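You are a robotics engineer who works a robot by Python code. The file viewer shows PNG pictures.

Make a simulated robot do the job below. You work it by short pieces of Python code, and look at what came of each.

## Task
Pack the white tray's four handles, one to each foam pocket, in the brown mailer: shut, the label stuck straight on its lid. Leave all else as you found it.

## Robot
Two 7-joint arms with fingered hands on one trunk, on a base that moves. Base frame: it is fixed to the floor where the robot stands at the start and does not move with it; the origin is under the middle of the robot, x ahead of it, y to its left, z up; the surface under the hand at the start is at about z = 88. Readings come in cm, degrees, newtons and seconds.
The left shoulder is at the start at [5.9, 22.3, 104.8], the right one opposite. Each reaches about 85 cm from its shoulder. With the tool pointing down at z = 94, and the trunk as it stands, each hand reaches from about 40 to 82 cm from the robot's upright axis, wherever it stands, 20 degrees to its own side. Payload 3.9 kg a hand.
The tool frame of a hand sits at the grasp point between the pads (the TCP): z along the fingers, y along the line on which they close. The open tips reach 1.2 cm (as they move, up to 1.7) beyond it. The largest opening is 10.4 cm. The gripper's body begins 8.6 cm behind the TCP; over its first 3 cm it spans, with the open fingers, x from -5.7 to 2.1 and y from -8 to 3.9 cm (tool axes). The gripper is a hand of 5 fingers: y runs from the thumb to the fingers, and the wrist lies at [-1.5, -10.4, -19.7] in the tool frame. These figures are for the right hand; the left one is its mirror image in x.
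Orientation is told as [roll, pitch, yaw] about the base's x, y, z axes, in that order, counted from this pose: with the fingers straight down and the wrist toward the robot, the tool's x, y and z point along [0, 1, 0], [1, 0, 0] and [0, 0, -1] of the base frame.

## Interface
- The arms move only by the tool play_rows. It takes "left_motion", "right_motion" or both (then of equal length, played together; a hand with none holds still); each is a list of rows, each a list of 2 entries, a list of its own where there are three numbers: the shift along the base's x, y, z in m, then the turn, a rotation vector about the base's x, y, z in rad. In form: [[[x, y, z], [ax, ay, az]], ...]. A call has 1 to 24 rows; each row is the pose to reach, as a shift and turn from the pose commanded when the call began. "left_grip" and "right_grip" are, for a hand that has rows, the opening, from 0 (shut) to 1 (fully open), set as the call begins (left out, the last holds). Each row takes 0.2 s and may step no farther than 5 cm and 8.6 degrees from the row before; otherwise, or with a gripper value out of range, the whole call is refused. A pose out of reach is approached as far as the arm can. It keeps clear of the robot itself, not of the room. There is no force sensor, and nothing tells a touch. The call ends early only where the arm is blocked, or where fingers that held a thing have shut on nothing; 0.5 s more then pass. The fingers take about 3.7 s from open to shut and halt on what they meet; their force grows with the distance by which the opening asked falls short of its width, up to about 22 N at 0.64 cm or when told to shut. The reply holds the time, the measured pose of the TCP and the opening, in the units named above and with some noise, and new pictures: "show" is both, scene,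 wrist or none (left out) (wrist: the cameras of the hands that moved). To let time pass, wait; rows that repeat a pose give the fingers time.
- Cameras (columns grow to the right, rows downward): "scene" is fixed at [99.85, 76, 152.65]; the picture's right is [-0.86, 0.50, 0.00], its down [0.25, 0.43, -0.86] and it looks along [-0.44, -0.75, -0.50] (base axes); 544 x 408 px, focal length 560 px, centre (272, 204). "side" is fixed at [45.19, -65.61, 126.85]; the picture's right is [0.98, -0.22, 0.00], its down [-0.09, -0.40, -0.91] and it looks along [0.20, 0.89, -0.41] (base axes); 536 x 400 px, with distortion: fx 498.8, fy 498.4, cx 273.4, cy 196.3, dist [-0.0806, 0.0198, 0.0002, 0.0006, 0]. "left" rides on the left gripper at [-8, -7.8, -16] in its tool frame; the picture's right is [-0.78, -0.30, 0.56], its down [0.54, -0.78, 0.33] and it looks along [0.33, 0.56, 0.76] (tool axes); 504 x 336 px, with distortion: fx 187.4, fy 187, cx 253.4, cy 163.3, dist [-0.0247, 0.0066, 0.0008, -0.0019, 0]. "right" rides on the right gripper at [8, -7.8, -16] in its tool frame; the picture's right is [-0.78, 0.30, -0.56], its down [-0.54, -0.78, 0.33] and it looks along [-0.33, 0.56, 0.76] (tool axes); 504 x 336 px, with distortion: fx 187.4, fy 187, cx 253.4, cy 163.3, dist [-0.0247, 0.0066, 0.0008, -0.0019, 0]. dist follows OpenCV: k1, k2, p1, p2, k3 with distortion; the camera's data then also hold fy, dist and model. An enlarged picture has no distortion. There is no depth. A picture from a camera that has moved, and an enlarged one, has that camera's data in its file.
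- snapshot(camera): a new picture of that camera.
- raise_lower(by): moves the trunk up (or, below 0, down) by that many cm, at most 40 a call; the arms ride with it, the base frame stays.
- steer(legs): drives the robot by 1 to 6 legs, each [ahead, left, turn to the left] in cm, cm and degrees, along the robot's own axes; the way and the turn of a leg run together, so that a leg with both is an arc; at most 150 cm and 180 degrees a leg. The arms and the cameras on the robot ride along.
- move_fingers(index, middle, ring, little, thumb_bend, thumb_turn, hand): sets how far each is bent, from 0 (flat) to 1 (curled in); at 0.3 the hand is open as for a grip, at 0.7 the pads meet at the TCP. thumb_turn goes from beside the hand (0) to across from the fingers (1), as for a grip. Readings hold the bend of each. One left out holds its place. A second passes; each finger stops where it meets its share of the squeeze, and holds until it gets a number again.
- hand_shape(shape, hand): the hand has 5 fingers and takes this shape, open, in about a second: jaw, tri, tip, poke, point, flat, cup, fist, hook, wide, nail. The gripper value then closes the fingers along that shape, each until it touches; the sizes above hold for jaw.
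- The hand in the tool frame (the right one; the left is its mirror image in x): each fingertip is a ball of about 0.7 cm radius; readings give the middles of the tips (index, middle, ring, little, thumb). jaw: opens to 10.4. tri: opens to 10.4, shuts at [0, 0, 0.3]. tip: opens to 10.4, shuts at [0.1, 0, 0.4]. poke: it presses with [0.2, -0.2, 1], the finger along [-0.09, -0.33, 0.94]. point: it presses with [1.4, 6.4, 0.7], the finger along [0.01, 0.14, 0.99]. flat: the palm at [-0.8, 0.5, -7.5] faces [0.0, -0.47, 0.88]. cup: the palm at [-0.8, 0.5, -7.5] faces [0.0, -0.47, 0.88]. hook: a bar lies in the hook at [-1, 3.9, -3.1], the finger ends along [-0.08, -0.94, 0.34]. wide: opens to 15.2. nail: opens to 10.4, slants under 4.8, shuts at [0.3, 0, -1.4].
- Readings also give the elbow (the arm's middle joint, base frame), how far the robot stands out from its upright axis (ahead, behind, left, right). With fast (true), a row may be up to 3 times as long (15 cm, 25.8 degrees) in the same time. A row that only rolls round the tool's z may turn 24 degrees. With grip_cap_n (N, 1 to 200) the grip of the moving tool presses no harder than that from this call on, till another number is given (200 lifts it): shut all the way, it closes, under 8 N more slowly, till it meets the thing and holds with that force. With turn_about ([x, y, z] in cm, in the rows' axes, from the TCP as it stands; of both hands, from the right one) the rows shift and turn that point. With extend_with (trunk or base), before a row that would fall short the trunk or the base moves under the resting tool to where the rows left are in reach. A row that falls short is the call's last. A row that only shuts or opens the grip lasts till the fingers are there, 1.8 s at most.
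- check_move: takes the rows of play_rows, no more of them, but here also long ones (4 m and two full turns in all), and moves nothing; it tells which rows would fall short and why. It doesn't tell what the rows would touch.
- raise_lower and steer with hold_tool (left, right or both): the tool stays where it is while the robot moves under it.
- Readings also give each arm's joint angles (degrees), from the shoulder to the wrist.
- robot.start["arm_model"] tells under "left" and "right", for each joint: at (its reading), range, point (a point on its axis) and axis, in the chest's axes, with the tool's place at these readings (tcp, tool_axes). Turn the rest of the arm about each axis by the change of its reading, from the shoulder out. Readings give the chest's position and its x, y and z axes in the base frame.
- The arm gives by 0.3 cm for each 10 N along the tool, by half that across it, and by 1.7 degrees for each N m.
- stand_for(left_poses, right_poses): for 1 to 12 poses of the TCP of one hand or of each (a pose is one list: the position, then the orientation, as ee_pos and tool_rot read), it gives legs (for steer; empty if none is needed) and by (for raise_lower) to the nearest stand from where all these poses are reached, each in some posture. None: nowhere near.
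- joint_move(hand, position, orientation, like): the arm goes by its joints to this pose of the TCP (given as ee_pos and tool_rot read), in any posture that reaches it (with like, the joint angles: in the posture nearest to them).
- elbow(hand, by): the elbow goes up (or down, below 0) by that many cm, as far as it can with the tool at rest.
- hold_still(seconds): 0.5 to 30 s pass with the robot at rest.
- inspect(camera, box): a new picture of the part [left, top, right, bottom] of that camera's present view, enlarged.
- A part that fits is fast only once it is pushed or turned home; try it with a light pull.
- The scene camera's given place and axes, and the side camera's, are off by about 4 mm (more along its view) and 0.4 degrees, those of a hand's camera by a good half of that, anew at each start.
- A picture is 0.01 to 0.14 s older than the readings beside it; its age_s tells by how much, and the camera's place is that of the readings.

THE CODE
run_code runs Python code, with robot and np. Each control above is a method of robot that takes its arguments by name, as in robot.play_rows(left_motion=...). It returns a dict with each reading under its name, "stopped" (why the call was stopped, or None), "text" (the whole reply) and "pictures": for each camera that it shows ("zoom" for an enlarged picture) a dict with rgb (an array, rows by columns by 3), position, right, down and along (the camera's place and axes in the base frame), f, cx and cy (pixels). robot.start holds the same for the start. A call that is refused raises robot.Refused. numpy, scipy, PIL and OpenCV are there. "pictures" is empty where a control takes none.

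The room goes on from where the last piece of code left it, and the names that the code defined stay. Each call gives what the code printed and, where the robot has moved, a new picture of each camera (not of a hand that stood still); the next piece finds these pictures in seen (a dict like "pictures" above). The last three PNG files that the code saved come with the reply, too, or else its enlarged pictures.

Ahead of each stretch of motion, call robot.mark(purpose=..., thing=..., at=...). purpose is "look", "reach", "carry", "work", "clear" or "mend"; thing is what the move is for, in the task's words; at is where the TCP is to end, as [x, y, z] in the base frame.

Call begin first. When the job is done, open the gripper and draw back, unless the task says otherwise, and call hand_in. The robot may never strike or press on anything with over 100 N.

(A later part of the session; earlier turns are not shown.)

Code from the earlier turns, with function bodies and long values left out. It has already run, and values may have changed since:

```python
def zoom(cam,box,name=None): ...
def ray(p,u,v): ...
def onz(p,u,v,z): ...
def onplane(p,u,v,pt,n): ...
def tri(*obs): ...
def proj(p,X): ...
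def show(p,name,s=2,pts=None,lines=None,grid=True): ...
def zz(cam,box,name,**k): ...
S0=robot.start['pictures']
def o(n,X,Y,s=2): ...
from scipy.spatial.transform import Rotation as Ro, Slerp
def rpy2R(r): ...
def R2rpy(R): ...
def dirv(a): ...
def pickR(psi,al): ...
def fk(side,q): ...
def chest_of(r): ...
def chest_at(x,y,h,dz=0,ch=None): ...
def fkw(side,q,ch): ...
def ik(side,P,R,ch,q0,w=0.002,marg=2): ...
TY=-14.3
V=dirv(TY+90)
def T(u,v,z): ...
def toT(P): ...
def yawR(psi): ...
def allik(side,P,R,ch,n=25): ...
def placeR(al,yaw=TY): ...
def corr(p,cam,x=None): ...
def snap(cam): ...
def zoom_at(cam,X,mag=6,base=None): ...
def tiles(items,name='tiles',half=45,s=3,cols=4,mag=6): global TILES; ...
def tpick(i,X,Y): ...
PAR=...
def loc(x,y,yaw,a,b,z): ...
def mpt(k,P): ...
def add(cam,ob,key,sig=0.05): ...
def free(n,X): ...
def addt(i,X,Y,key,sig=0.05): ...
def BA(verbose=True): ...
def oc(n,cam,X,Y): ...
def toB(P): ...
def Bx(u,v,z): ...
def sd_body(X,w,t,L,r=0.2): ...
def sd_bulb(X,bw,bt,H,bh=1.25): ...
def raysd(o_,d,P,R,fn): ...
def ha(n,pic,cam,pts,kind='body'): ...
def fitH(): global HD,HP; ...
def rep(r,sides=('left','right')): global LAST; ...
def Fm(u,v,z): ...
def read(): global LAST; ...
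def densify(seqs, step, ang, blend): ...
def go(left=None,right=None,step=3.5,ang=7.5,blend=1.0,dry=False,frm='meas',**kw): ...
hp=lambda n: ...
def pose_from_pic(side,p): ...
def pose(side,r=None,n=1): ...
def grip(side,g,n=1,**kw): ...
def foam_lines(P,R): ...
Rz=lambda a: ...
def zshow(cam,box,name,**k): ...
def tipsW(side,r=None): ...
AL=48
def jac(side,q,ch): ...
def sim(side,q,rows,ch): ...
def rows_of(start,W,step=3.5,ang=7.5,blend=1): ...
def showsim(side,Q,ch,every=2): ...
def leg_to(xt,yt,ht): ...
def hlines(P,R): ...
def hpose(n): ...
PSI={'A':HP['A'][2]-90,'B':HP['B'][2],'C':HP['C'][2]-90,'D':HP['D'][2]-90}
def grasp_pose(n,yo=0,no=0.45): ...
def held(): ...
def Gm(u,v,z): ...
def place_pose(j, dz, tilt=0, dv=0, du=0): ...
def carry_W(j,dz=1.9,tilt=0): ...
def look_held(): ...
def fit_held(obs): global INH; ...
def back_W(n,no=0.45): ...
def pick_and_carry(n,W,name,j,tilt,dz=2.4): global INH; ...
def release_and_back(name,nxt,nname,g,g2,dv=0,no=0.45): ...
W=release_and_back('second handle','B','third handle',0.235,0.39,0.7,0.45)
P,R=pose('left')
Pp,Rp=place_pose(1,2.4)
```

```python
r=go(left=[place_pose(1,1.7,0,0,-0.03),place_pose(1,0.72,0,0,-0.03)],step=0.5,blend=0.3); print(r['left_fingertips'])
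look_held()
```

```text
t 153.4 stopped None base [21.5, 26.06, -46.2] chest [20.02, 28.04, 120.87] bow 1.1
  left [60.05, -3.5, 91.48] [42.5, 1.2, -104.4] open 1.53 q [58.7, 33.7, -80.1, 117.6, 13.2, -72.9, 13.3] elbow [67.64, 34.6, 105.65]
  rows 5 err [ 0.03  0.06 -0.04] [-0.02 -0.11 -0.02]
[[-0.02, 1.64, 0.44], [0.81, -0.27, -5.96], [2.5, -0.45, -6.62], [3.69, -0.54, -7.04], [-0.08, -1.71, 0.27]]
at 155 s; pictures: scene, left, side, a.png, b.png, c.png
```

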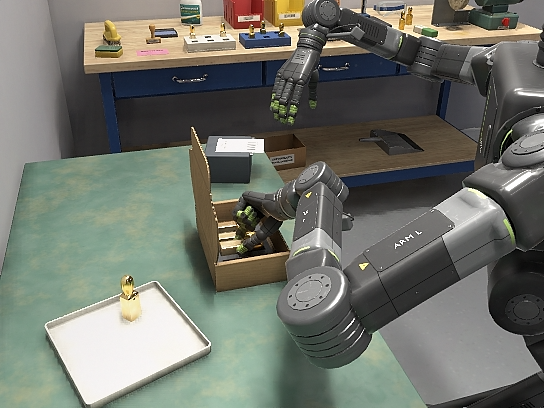

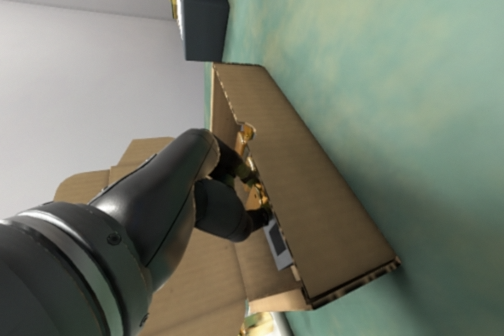

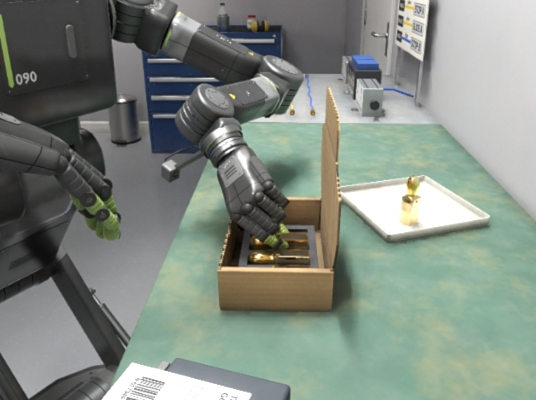

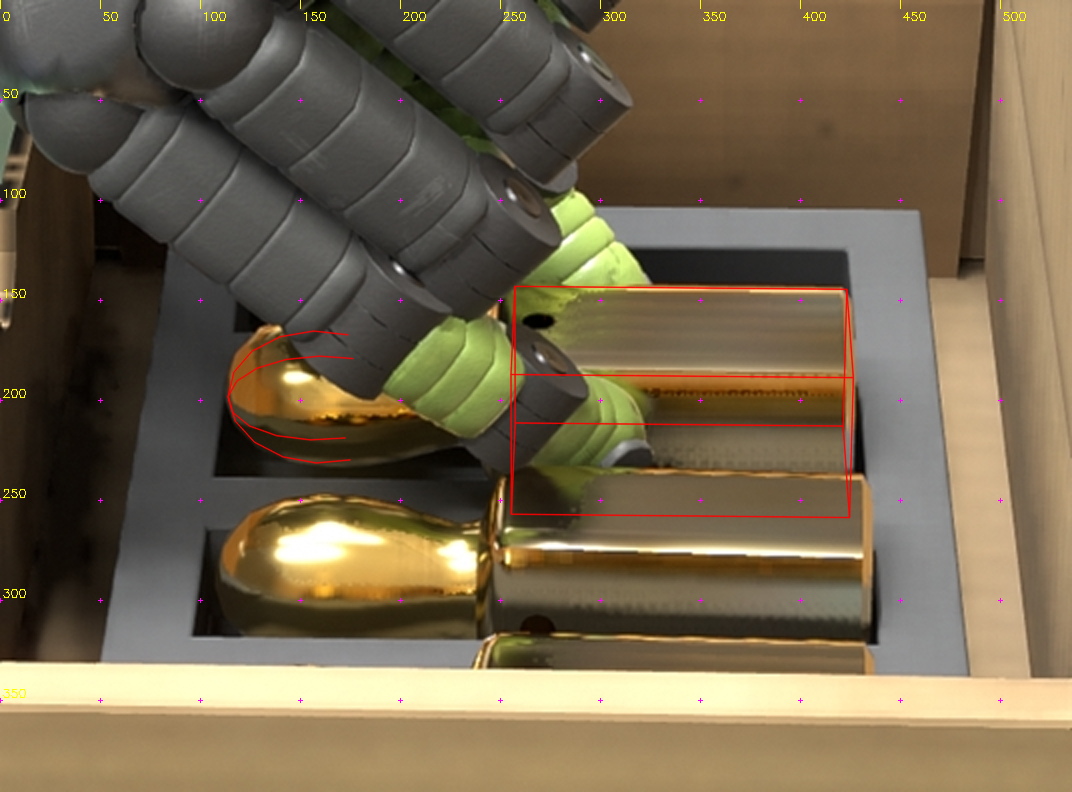

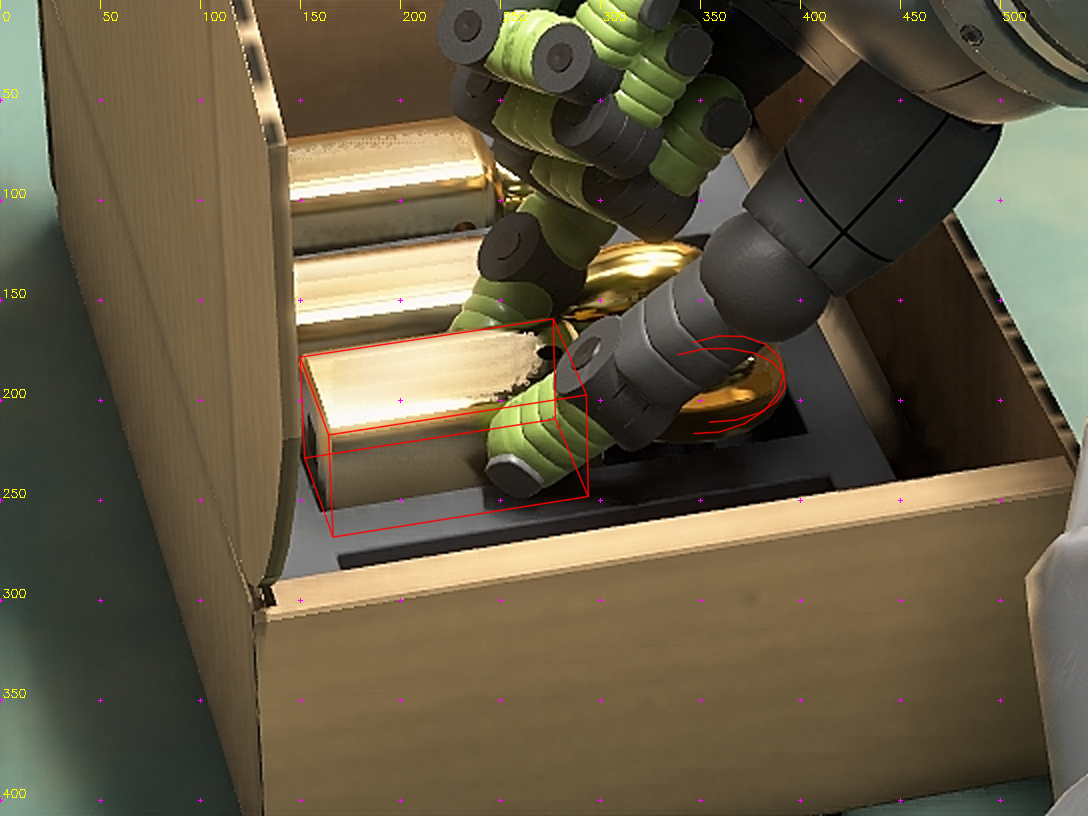

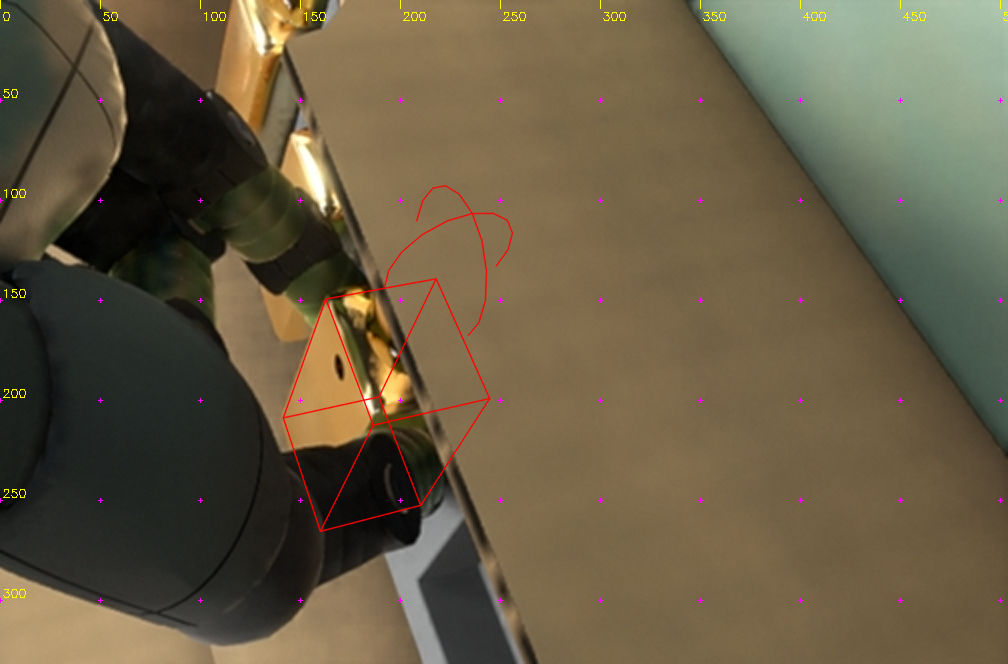

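```python
_bw=back_W
def back_W(n,no=0.45):
    W=_bw(n,no)
    if n=='C': W[4]=(T(72,36,99),pickR(-85,22))
    return W
W=back_W('C',0.55); go(left=W,dry=True)
W=release_and_back('third handle','C','fourth handle',0.265,0.37,0.1,0.55)
```

```text
21 rows: every row is in reach
left fingertips at the last pose, as now bent (base frame): [[84.9, 1.3, 91.9], [88.7, 5.3, 95.5], [90.1, 6.2, 94.7], [91.1, 6.9, 94.2], [83.4, 4.4, 92.0]]
t 159.6 stopped None base [21.5, 26.06, -46.2] chest [19.94, 28.09, 120.98] bow 1.1
  left [60.1, -3.49, 91.52] [42.4, 1.0, -104.5] open 2.83 q [58.8, 33.8, -80.0, 117.6, 13.3, -72.7, 13.2] elbow [67.64, 34.6, 105.65]
  tips [[-0.01, 2.11, 0.42], [0.82, -0.36, -4.77], [2.47, -0.7, -5.61], [3.58, -0.81, -6.38], [0.0, -2.18, 0.32]] [0.59, 0.94, 0.96, 0.97, 0.61, 1.0]
t 160.9 stopped None base [21.5, 26.06, -46.2] chest [19.94, 28.04, 120.98] bow 1.1
  left [60.08, -3.47, 94.87] [42.4, 1.0, -104.5] open 2.46 q [61.8, 33.9, -77.5, 120.2, 17.9, -76.3, 11.6] elbow [68.21, 34.14, 107.18]
  rows 3 err [ 0.04  0.09 -0.07] [ 0.06 -0.05 -0.05]
t 165.6 stopped None base [21.5, 26.06, -46.2] chest [20.08, 28.11, 120.84] bow 1.2
  left [88.88, 5.85, 97.4] [-47.2, -0.2, -64.1] open 3.73 q [77.8, 31.8, -62.8, 7.6, 126.5, -82.9, -35.0] elbow [69.59, 30.93, 114.65]
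  rows 17 err [-0.27  0.38  0.24] [ 0.04 -0.9  -0.96]
at 167 s; pictures: scene, left, side, a.png, b.png, c.png
```

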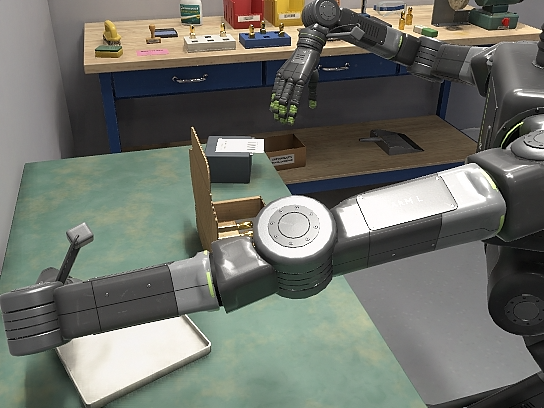

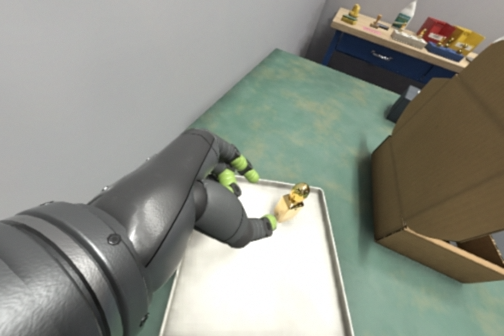

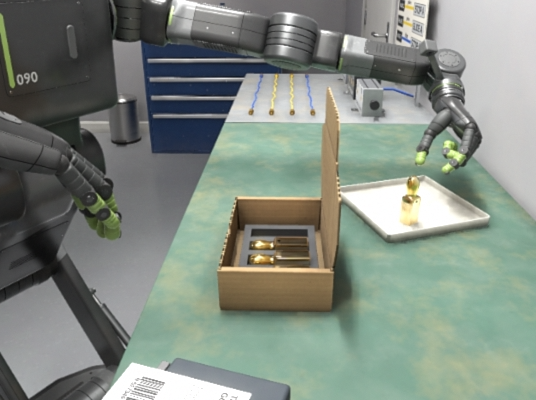

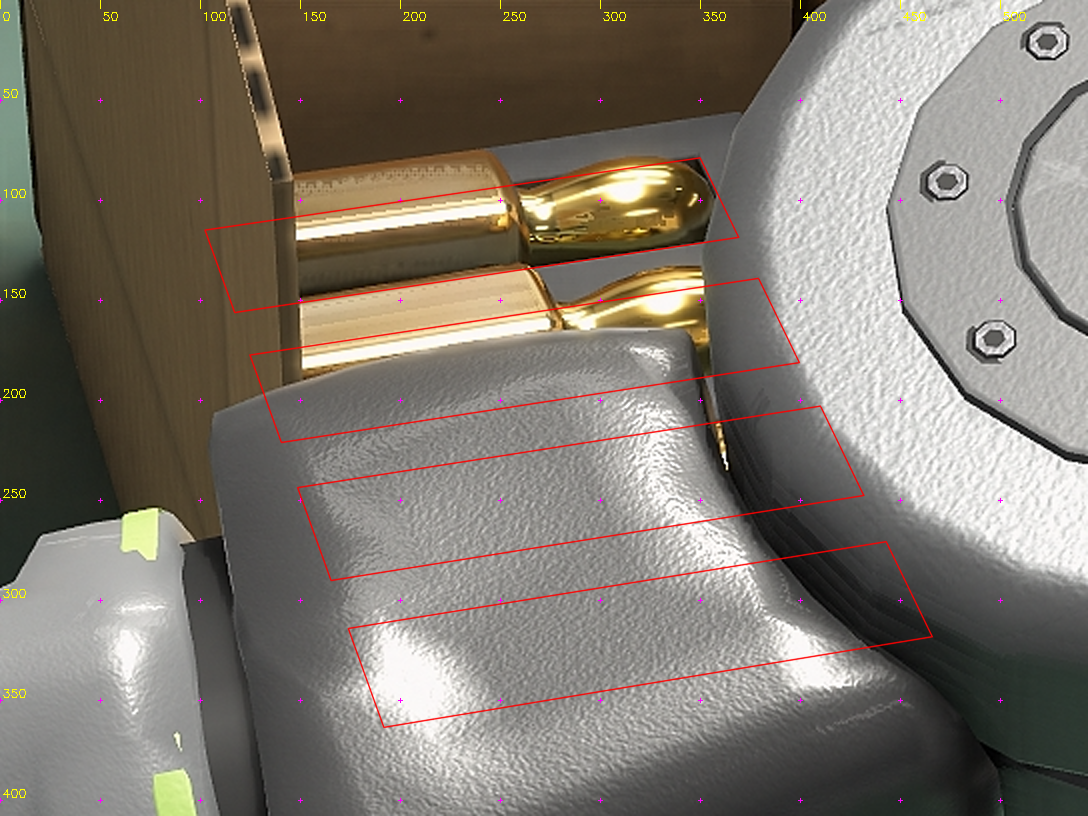

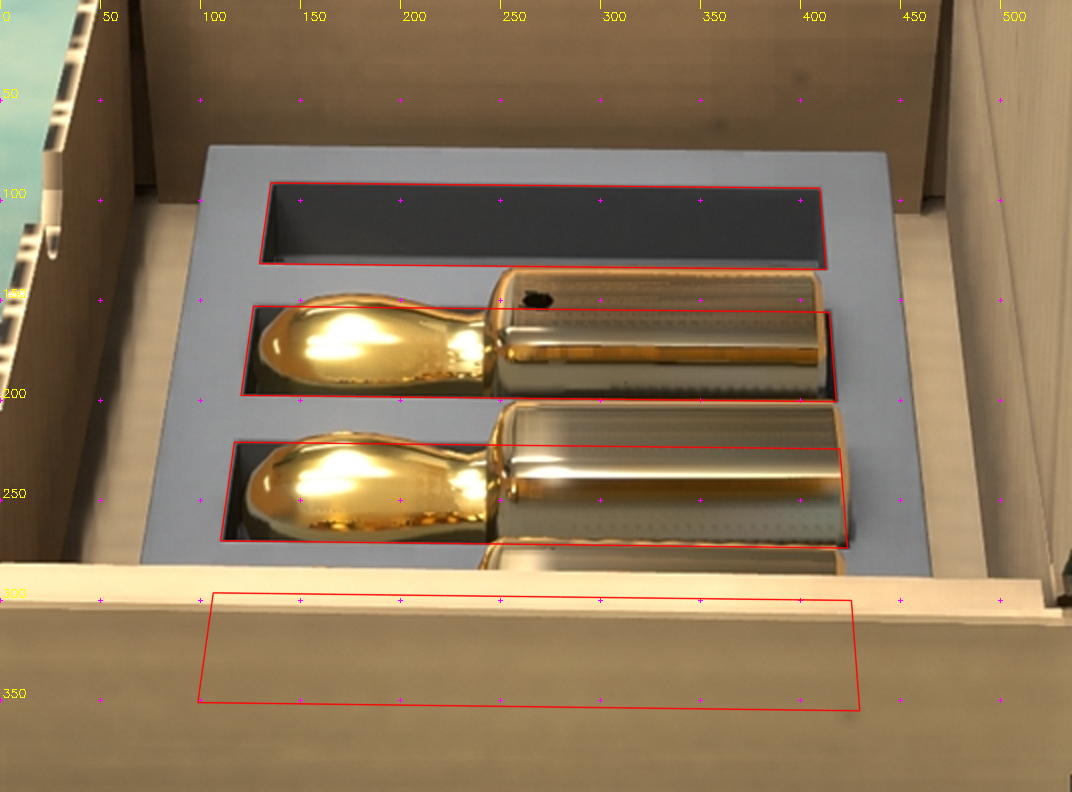

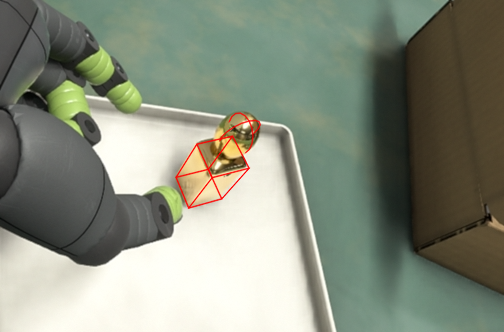

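```python
r=go(left=W[-2:-1],step=2.5,frm='cmd')
r=go(left=W[-1:],step=1.2)
zshow('left',[215,135,350,245],'a',lines=hlines(*hpose('C')))
zshow('side',[370,140,470,235],'b',pts=tipsW('left'))
P,R=pose('left'); print(Rz(PSI['C']).T@(tipsW('left')[[0,4]]-hpose('C')[0]).T)
```

```text
t 171.1 stopped None base [21.5, 26.06, -46.2] chest [20.14, 28.05, 120.96] bow 1.1
  left [85.82, 4.13, 94.28] [-47.2, -0.1, -64.1] open 3.73 q [66.3, 40.1, -56.8, 34.5, 123.5, -71.1, -24.7] elbow [69.87, 36.96, 110.84]
  rows 3 err [-0.59  0.26  0.14] [ 0.19 -0.73 -1.  ]
t 172.8 stopped None base [21.5, 26.06, -46.2] chest [20.13, 28.05, 120.96] bow 1.1
  left [84.44, 2.9, 92.11] [-47.9, 0.1, -63.1] open 3.73 q [63.2, 39.4, -56.1, 36.9, 123.4, -67.5, -23.7] elbow [69.49, 36.96, 109.63]
  rows 4 err [0.18 0.07 0.  ] [ 0.   -0.06  0.04]
[[ 2.59 -2.6 ]
 [ 0.7   0.72]
 [ 3.51  3.62]]
at 175 s; pictures: scene, left, side, a.png, b.png
```

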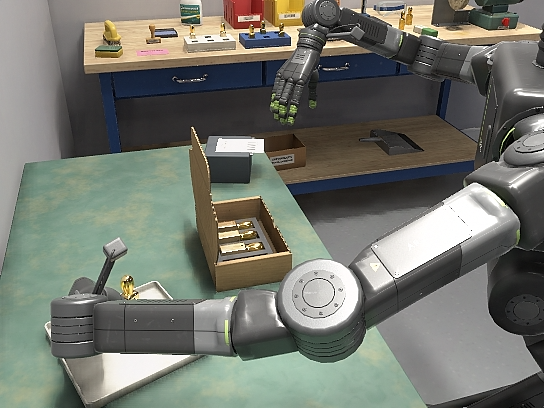

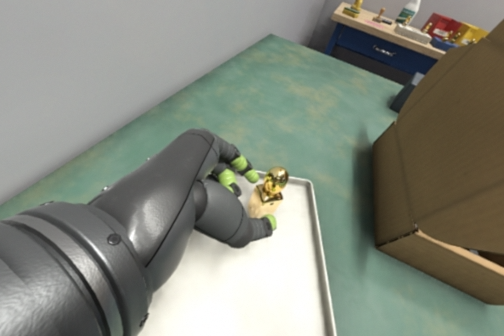

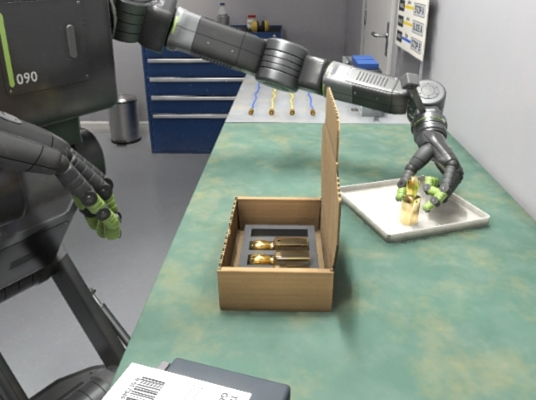

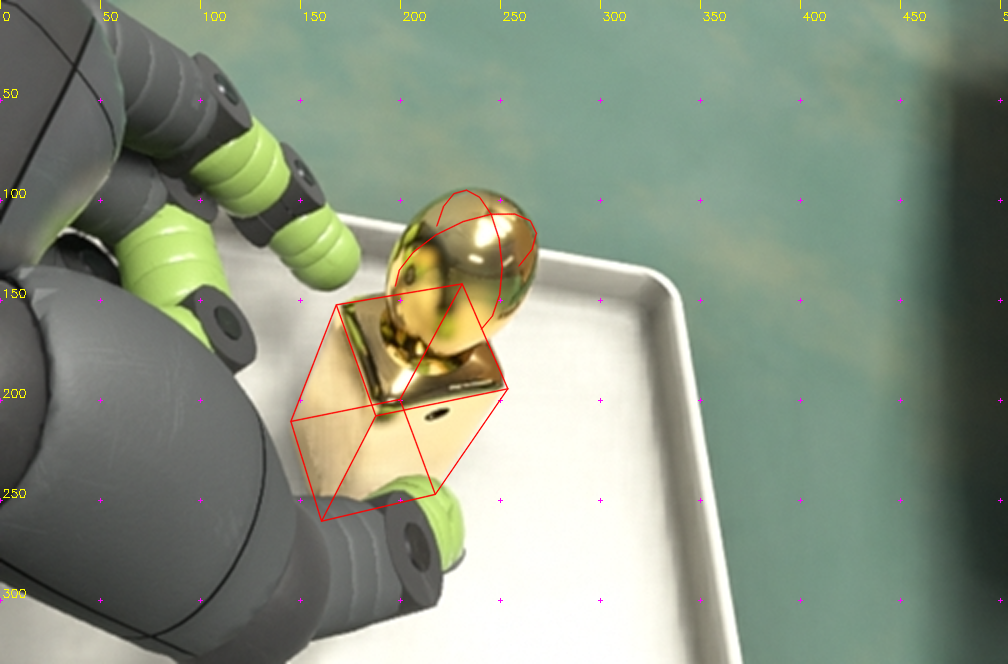

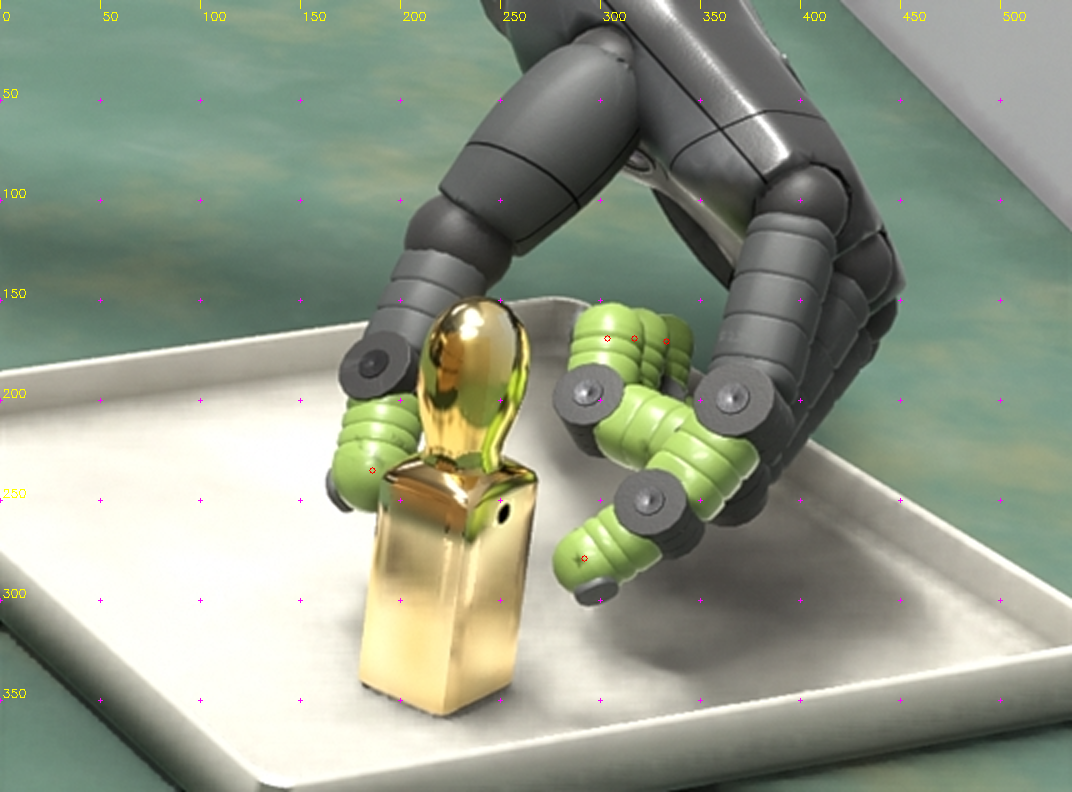

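```python
r=grip('left',0.0)
P,R=pose('left'); Ph,Rh=hpose('C'); INH=(R.T@(Ph-P),R.T@Rh)
if 1.3<r['left_opening']<2.4:
    robot.mark(purpose='carry',thing='fourth handle',at=[float(x) for x in place_pose(0,0.5,5)[0]])
    Wc=[(P+[0,0,2],R),(P+[-1.5,2.5,6],pickR(-65,45)),(T(75,32,100.5),pickR(-72,32))]+carry_W(0,2.6,5)[1:]
    Wc[3]=(T(68,35,101),pickR(-82,18))
    r=go(left=Wc,step=[1.5,2.5,3.8,3.8,3.8,3.8,3.8,2.5,1.5]); print(r['left_fingertips'])
    look_held()
```

```text
t 178.7 stopped None base [21.5, 26.06, -46.2] chest [20.15, 28.04, 120.96] bow 1.2
  left [84.43, 2.92, 92.06] [-47.9, 0.2, -63.1] open 1.68 q [63.2, 39.4, -56.1, 37.0, 123.4, -67.4, -23.7] elbow [69.49, 36.96, 109.63]
  tips [[-0.17, 1.37, 0.35], [0.87, -0.25, -5.32], [2.47, -0.89, -6.12], [3.56, -0.79, -6.72], [0.02, -1.59, 0.22]] [0.64, 0.97, 0.99, 1.0, 0.62, 1.0]
t 184.6 stopped None base [21.5, 26.06, -46.2] chest [19.98, 28.11, 120.88] bow 1.1
  left [61.05, 0.2, 93.81] [42.2, 5.0, -103.8] open 1.71 q [62.1, 38.7, -79.7, 124.2, 19.5, -78.0, 11.6] elbow [68.92, 36.62, 108.15]
  rows 21 err [-0.12  0.03 -0.06] [-0.23 -0.05 -0.  ]
[[-0.04, 1.51, 0.18], [0.94, -0.27, -5.93], [2.49, -0.43, -6.52], [3.67, -0.59, -7.14], [-0.08, -1.68, 0.32]]
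at 186 s; pictures: scene, left, side, a.png, b.png, c.png
```

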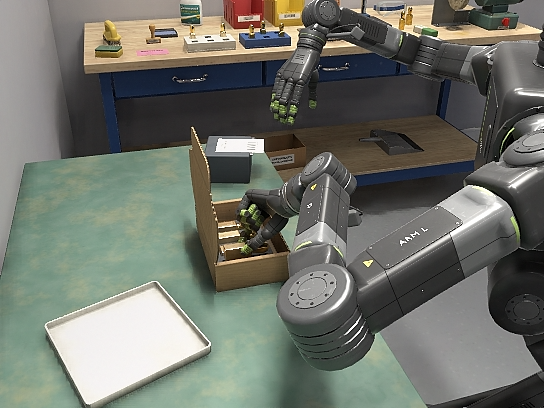

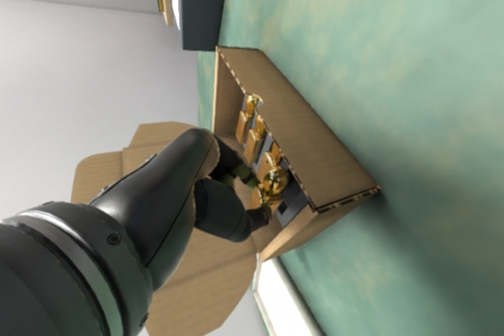

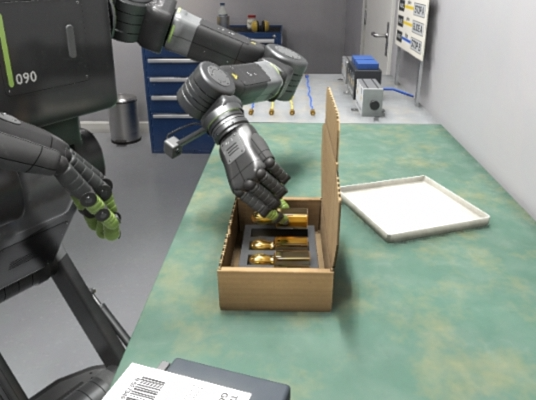

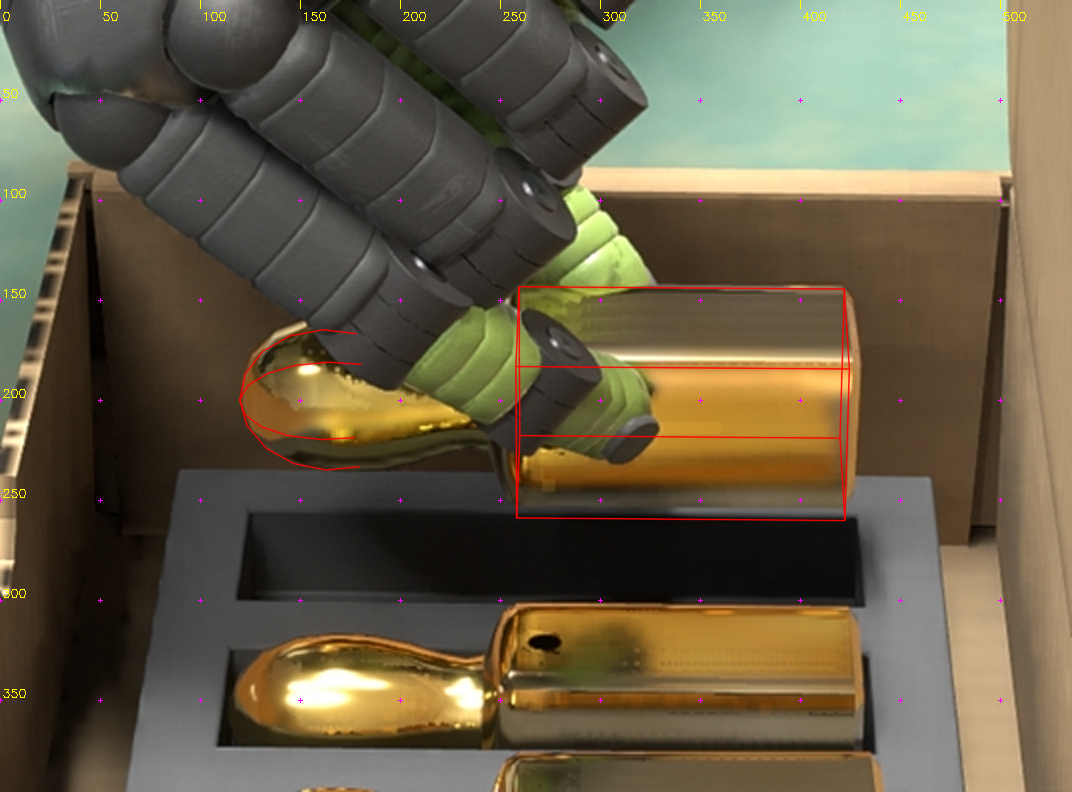

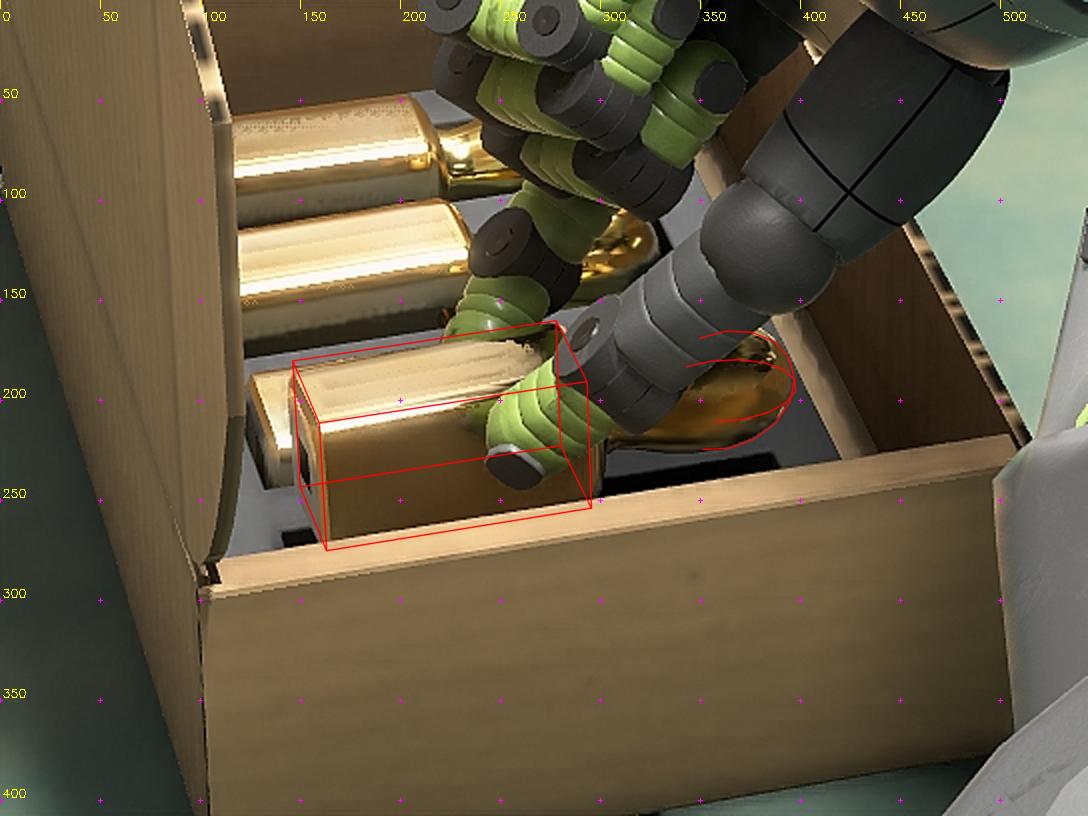

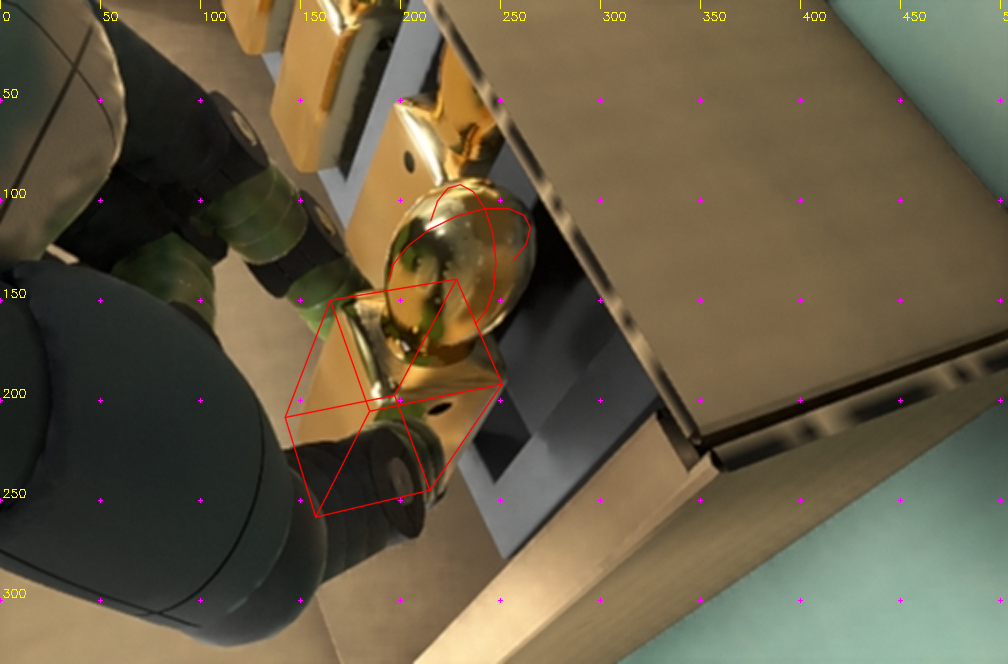

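```python
fit_held([('a','body',[(670,284),(835,286),(860,400),(530,518),(835,519)]),('a','bulb',[(239,400),(345,470),(290,329)]),('b','body',[(310,366),(435,343),(295,470)]),('b','bulb',[(795,385),(700,451)]),('c','bulb',[(470,178),(536,245),(385,275),(415,203)]),('c','body',[(297,435),(331,335),(504,370),(465,440)])])
P,R=pose('left'); Pp,Rp=place_pose(0,2.6,5); d=toB(Pp)-toB(P); print(d,np.degrees(Rz(TY).T@Ro.from_matrix(Rp@R.T).as_rotvec()),toB(tipsW('left')))
Pp,Rp=place_pose(0,0.6,6,-0.1,-0.03)
print(toB(Pp+np.array([[0,1.5,.3],[0,-2,.3],[0,-3,-1.6],[0,-3.4,-3.6]])@Rp.T))
if np.abs(d).max()<0.5:
    r=go(left=[place_pose(0,1.8,6,-0.1,-0.03),(Pp,Rp)],step=0.5,blend=0.3); print(r['left_fingertips'])
    look_held()
```

```text
res [ 2.3  1.7  3.5  3.4  3.3  1.2 -3.3 -0.5  0.2  1.4  1.3  0.9 -0.9  1.6  1.2 -0.5 -0.8 -1.3 -2.5  0.3  0.9]
centre in foam frame [-0.08  6.01 92.69] rot [9.29 0.23 0.96]
[0.08 0.02 0.04] [-4.28 -0.21 -0.97] [[  0.68   4.27  93.26]
 [ -2.69   5.58  98.58]
 [ -1.94   5.62 100.07]
 [ -1.48   5.68 101.33]
 [  0.73   7.46  93.4 ]]
[[ 0.81  4.18 91.34]
 [ 0.85  7.68 91.43]
 [-0.42  8.65 92.87]
 [-1.76  9.02 94.36]]
t 191.0 stopped None base [21.5, 26.06, -46.2] chest [19.99, 28.12, 120.88] bow 1.1
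  left [61.17, 0.2, 91.73] [42.4, 1.5, -104.9] open 1.7 q [58.3, 40.7, -80.4, 123.9, 13.8, -71.9, 13.3] elbow [68.5, 38.19, 106.9]
  rows 5 err [0.05 0.12 0.04] [-0.02  0.02 -0.22]
[[-0.04, 1.51, 0.18], [0.94, -0.27, -5.93], [2.49, -0.43, -6.52], [3.67, -0.59, -7.14], [-0.03, -1.64, 0.25]]
at 193 s; pictures: scene, left, side, a.png, b.png, c.png
```

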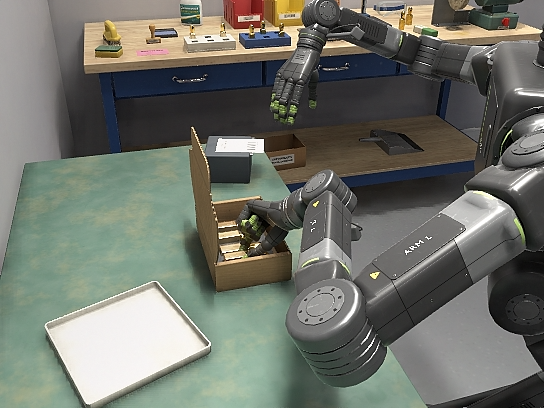

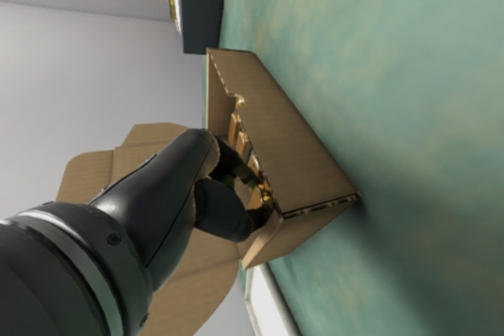

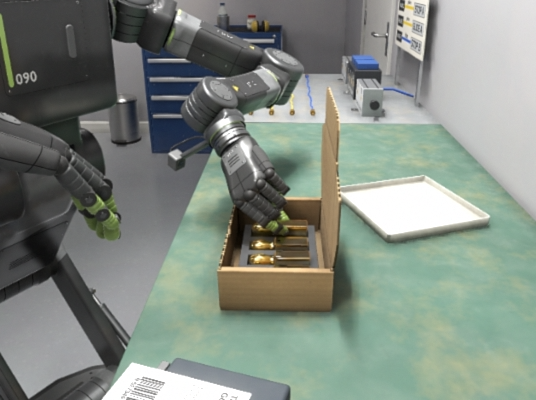

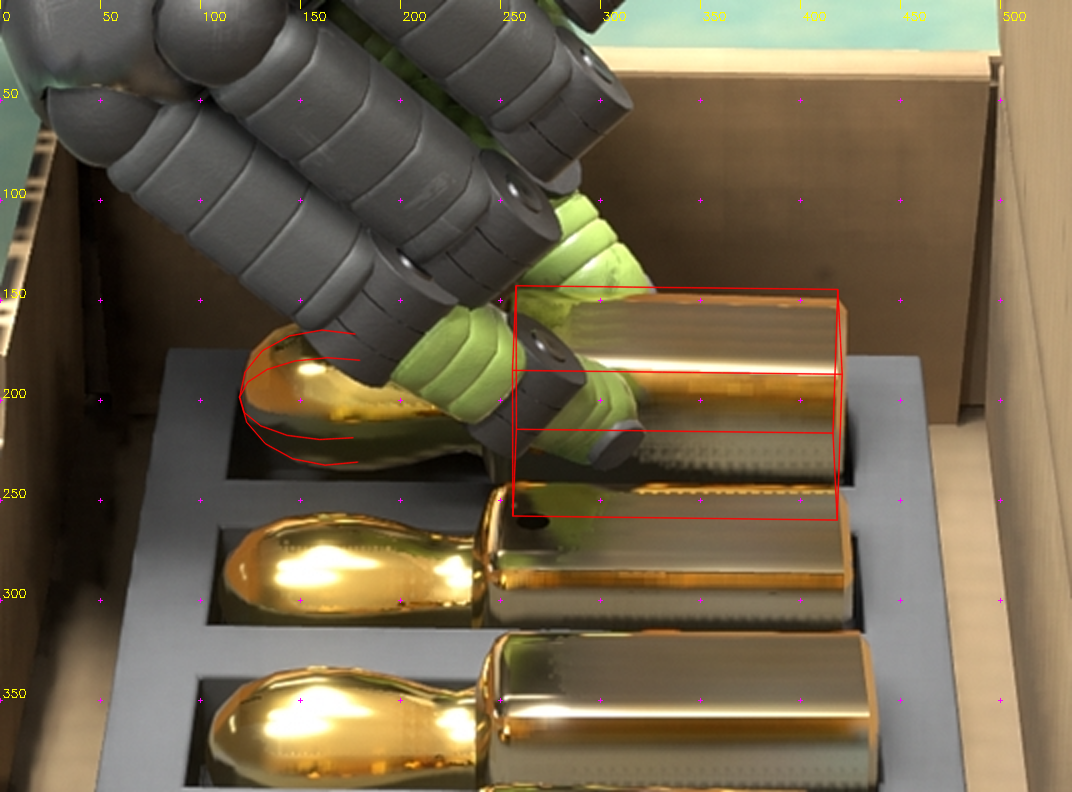

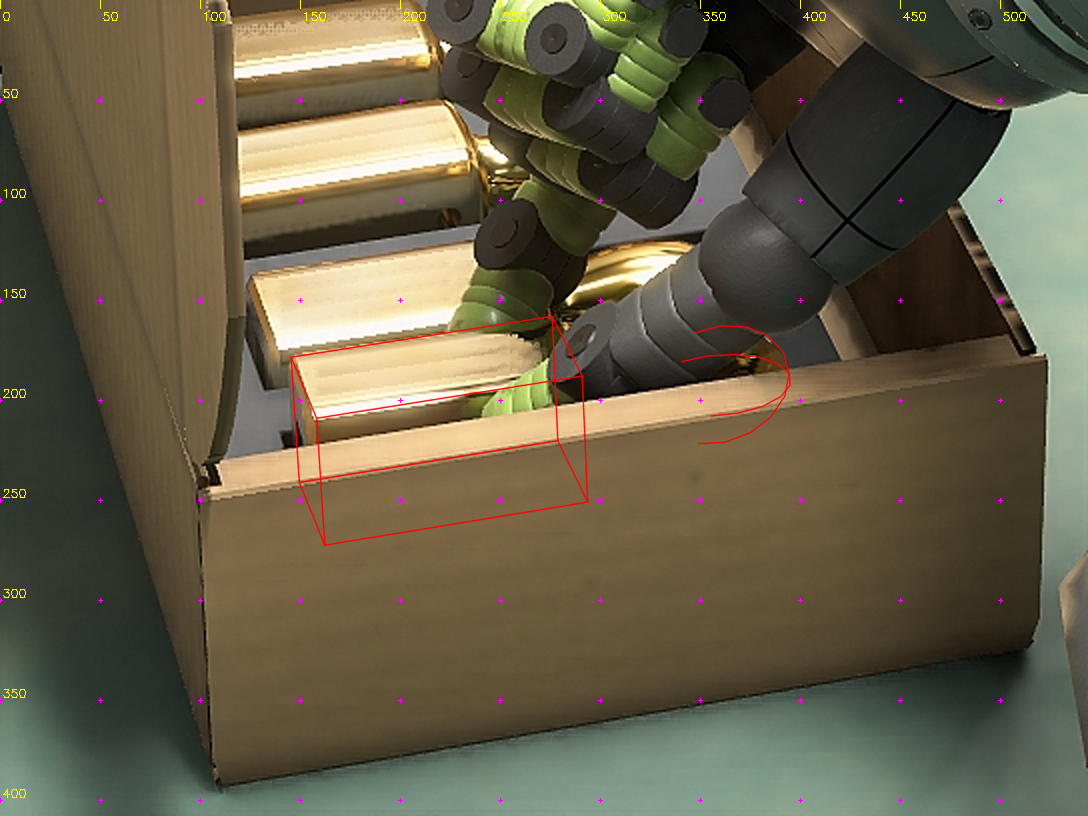

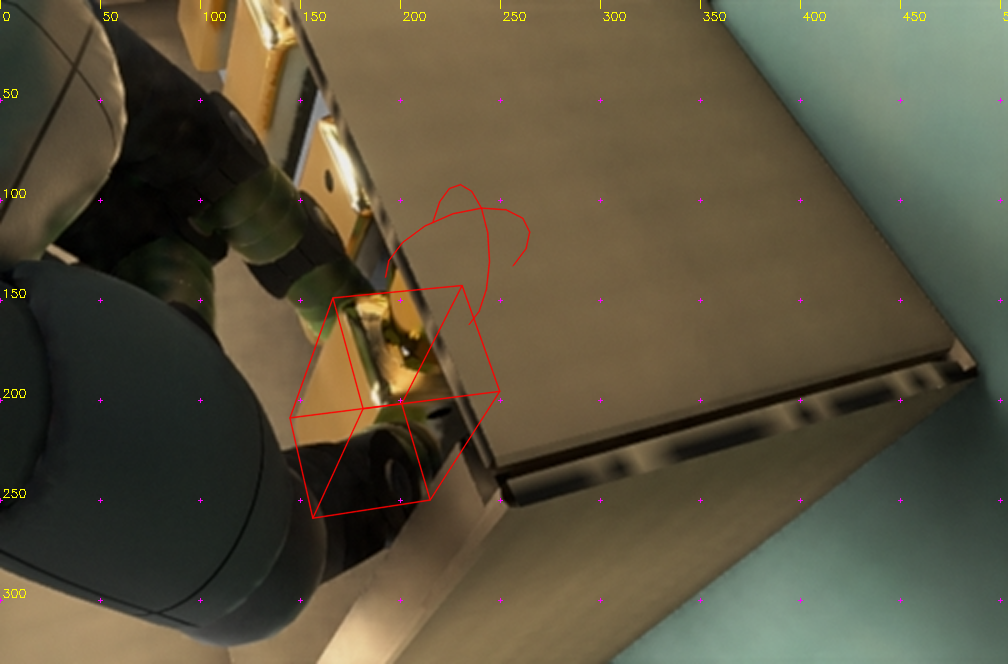

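```python
P,R=pose('left')
robot.mark(purpose='clear',thing='fourth handle',at=[float(x) for x in Bx(-2,8,100)])
grip('left',0.24)
r=go(left=[(P+[0,0,3.5]-0.3*V,R),(Bx(-2,8,100),R)],step=[1.8,3])
def seated(j,wide):
    G=Rz(PAR['gyaw']); Rh=G@(np.array([[0,0,-1],[1,0,0],[0,-1,0.]]) if wide else np.array([[0,0,-1],[0,1,0],[1,0,0.]]))
    return Gm(HD[3]/2,(1.5-j)*PAR['pp'],PAR['gz']-1.3+(HD[1] if wide else HD[0])),Rh
L=sum([hlines(*seated(j,j==1)) for j in range(4)],[])
p=zoom_at('scene',Gm(0,0,90.5),6,S0['scene']); show(corr(p,'scene'),'a',lines=L)
p=zoom_at('side',Gm(0,0,90.5),5,S0['side']); show(corr(p,'side'),'b',lines=L)
zshow('left',[230,70,410,250],'c')
```

```text
t 196.5 stopped None base [21.5, 26.06, -46.2] chest [19.96, 28.14, 120.88] bow 1.1
  left [61.18, 0.18, 91.74] [42.4, 1.6, -104.9] open 2.45 q [58.3, 40.7, -80.4, 123.8, 13.8, -71.9, 13.3] elbow [68.5, 38.19, 106.9]
  tips [[-0.04, 1.78, 0.42], [0.86, -0.35, -5.41], [2.45, -0.58, -6.21], [3.67, -0.7, -6.72], [-0.1, -2.02, 0.28]] [0.61, 0.97, 0.99, 1.0, 0.6, 1.0]
t 198.4 stopped None base [21.5, 26.06, -46.2] chest [19.96, 28.13, 120.89] bow 1.1
  left [59.09, 2.86, 100.23] [42.4, 1.6, -104.9] open 2.63 q [66.4, 42.2, -75.0, 135.5, 25.6, -84.1, 13.1] elbow [70.05, 37.86, 110.75]
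  rows 5 err [ 0.16 -0.19  0.03] [ 0.05 -0.16 -0.14]
at 200 s; pictures: scene, left, side, a.png, b.png, c.png
```

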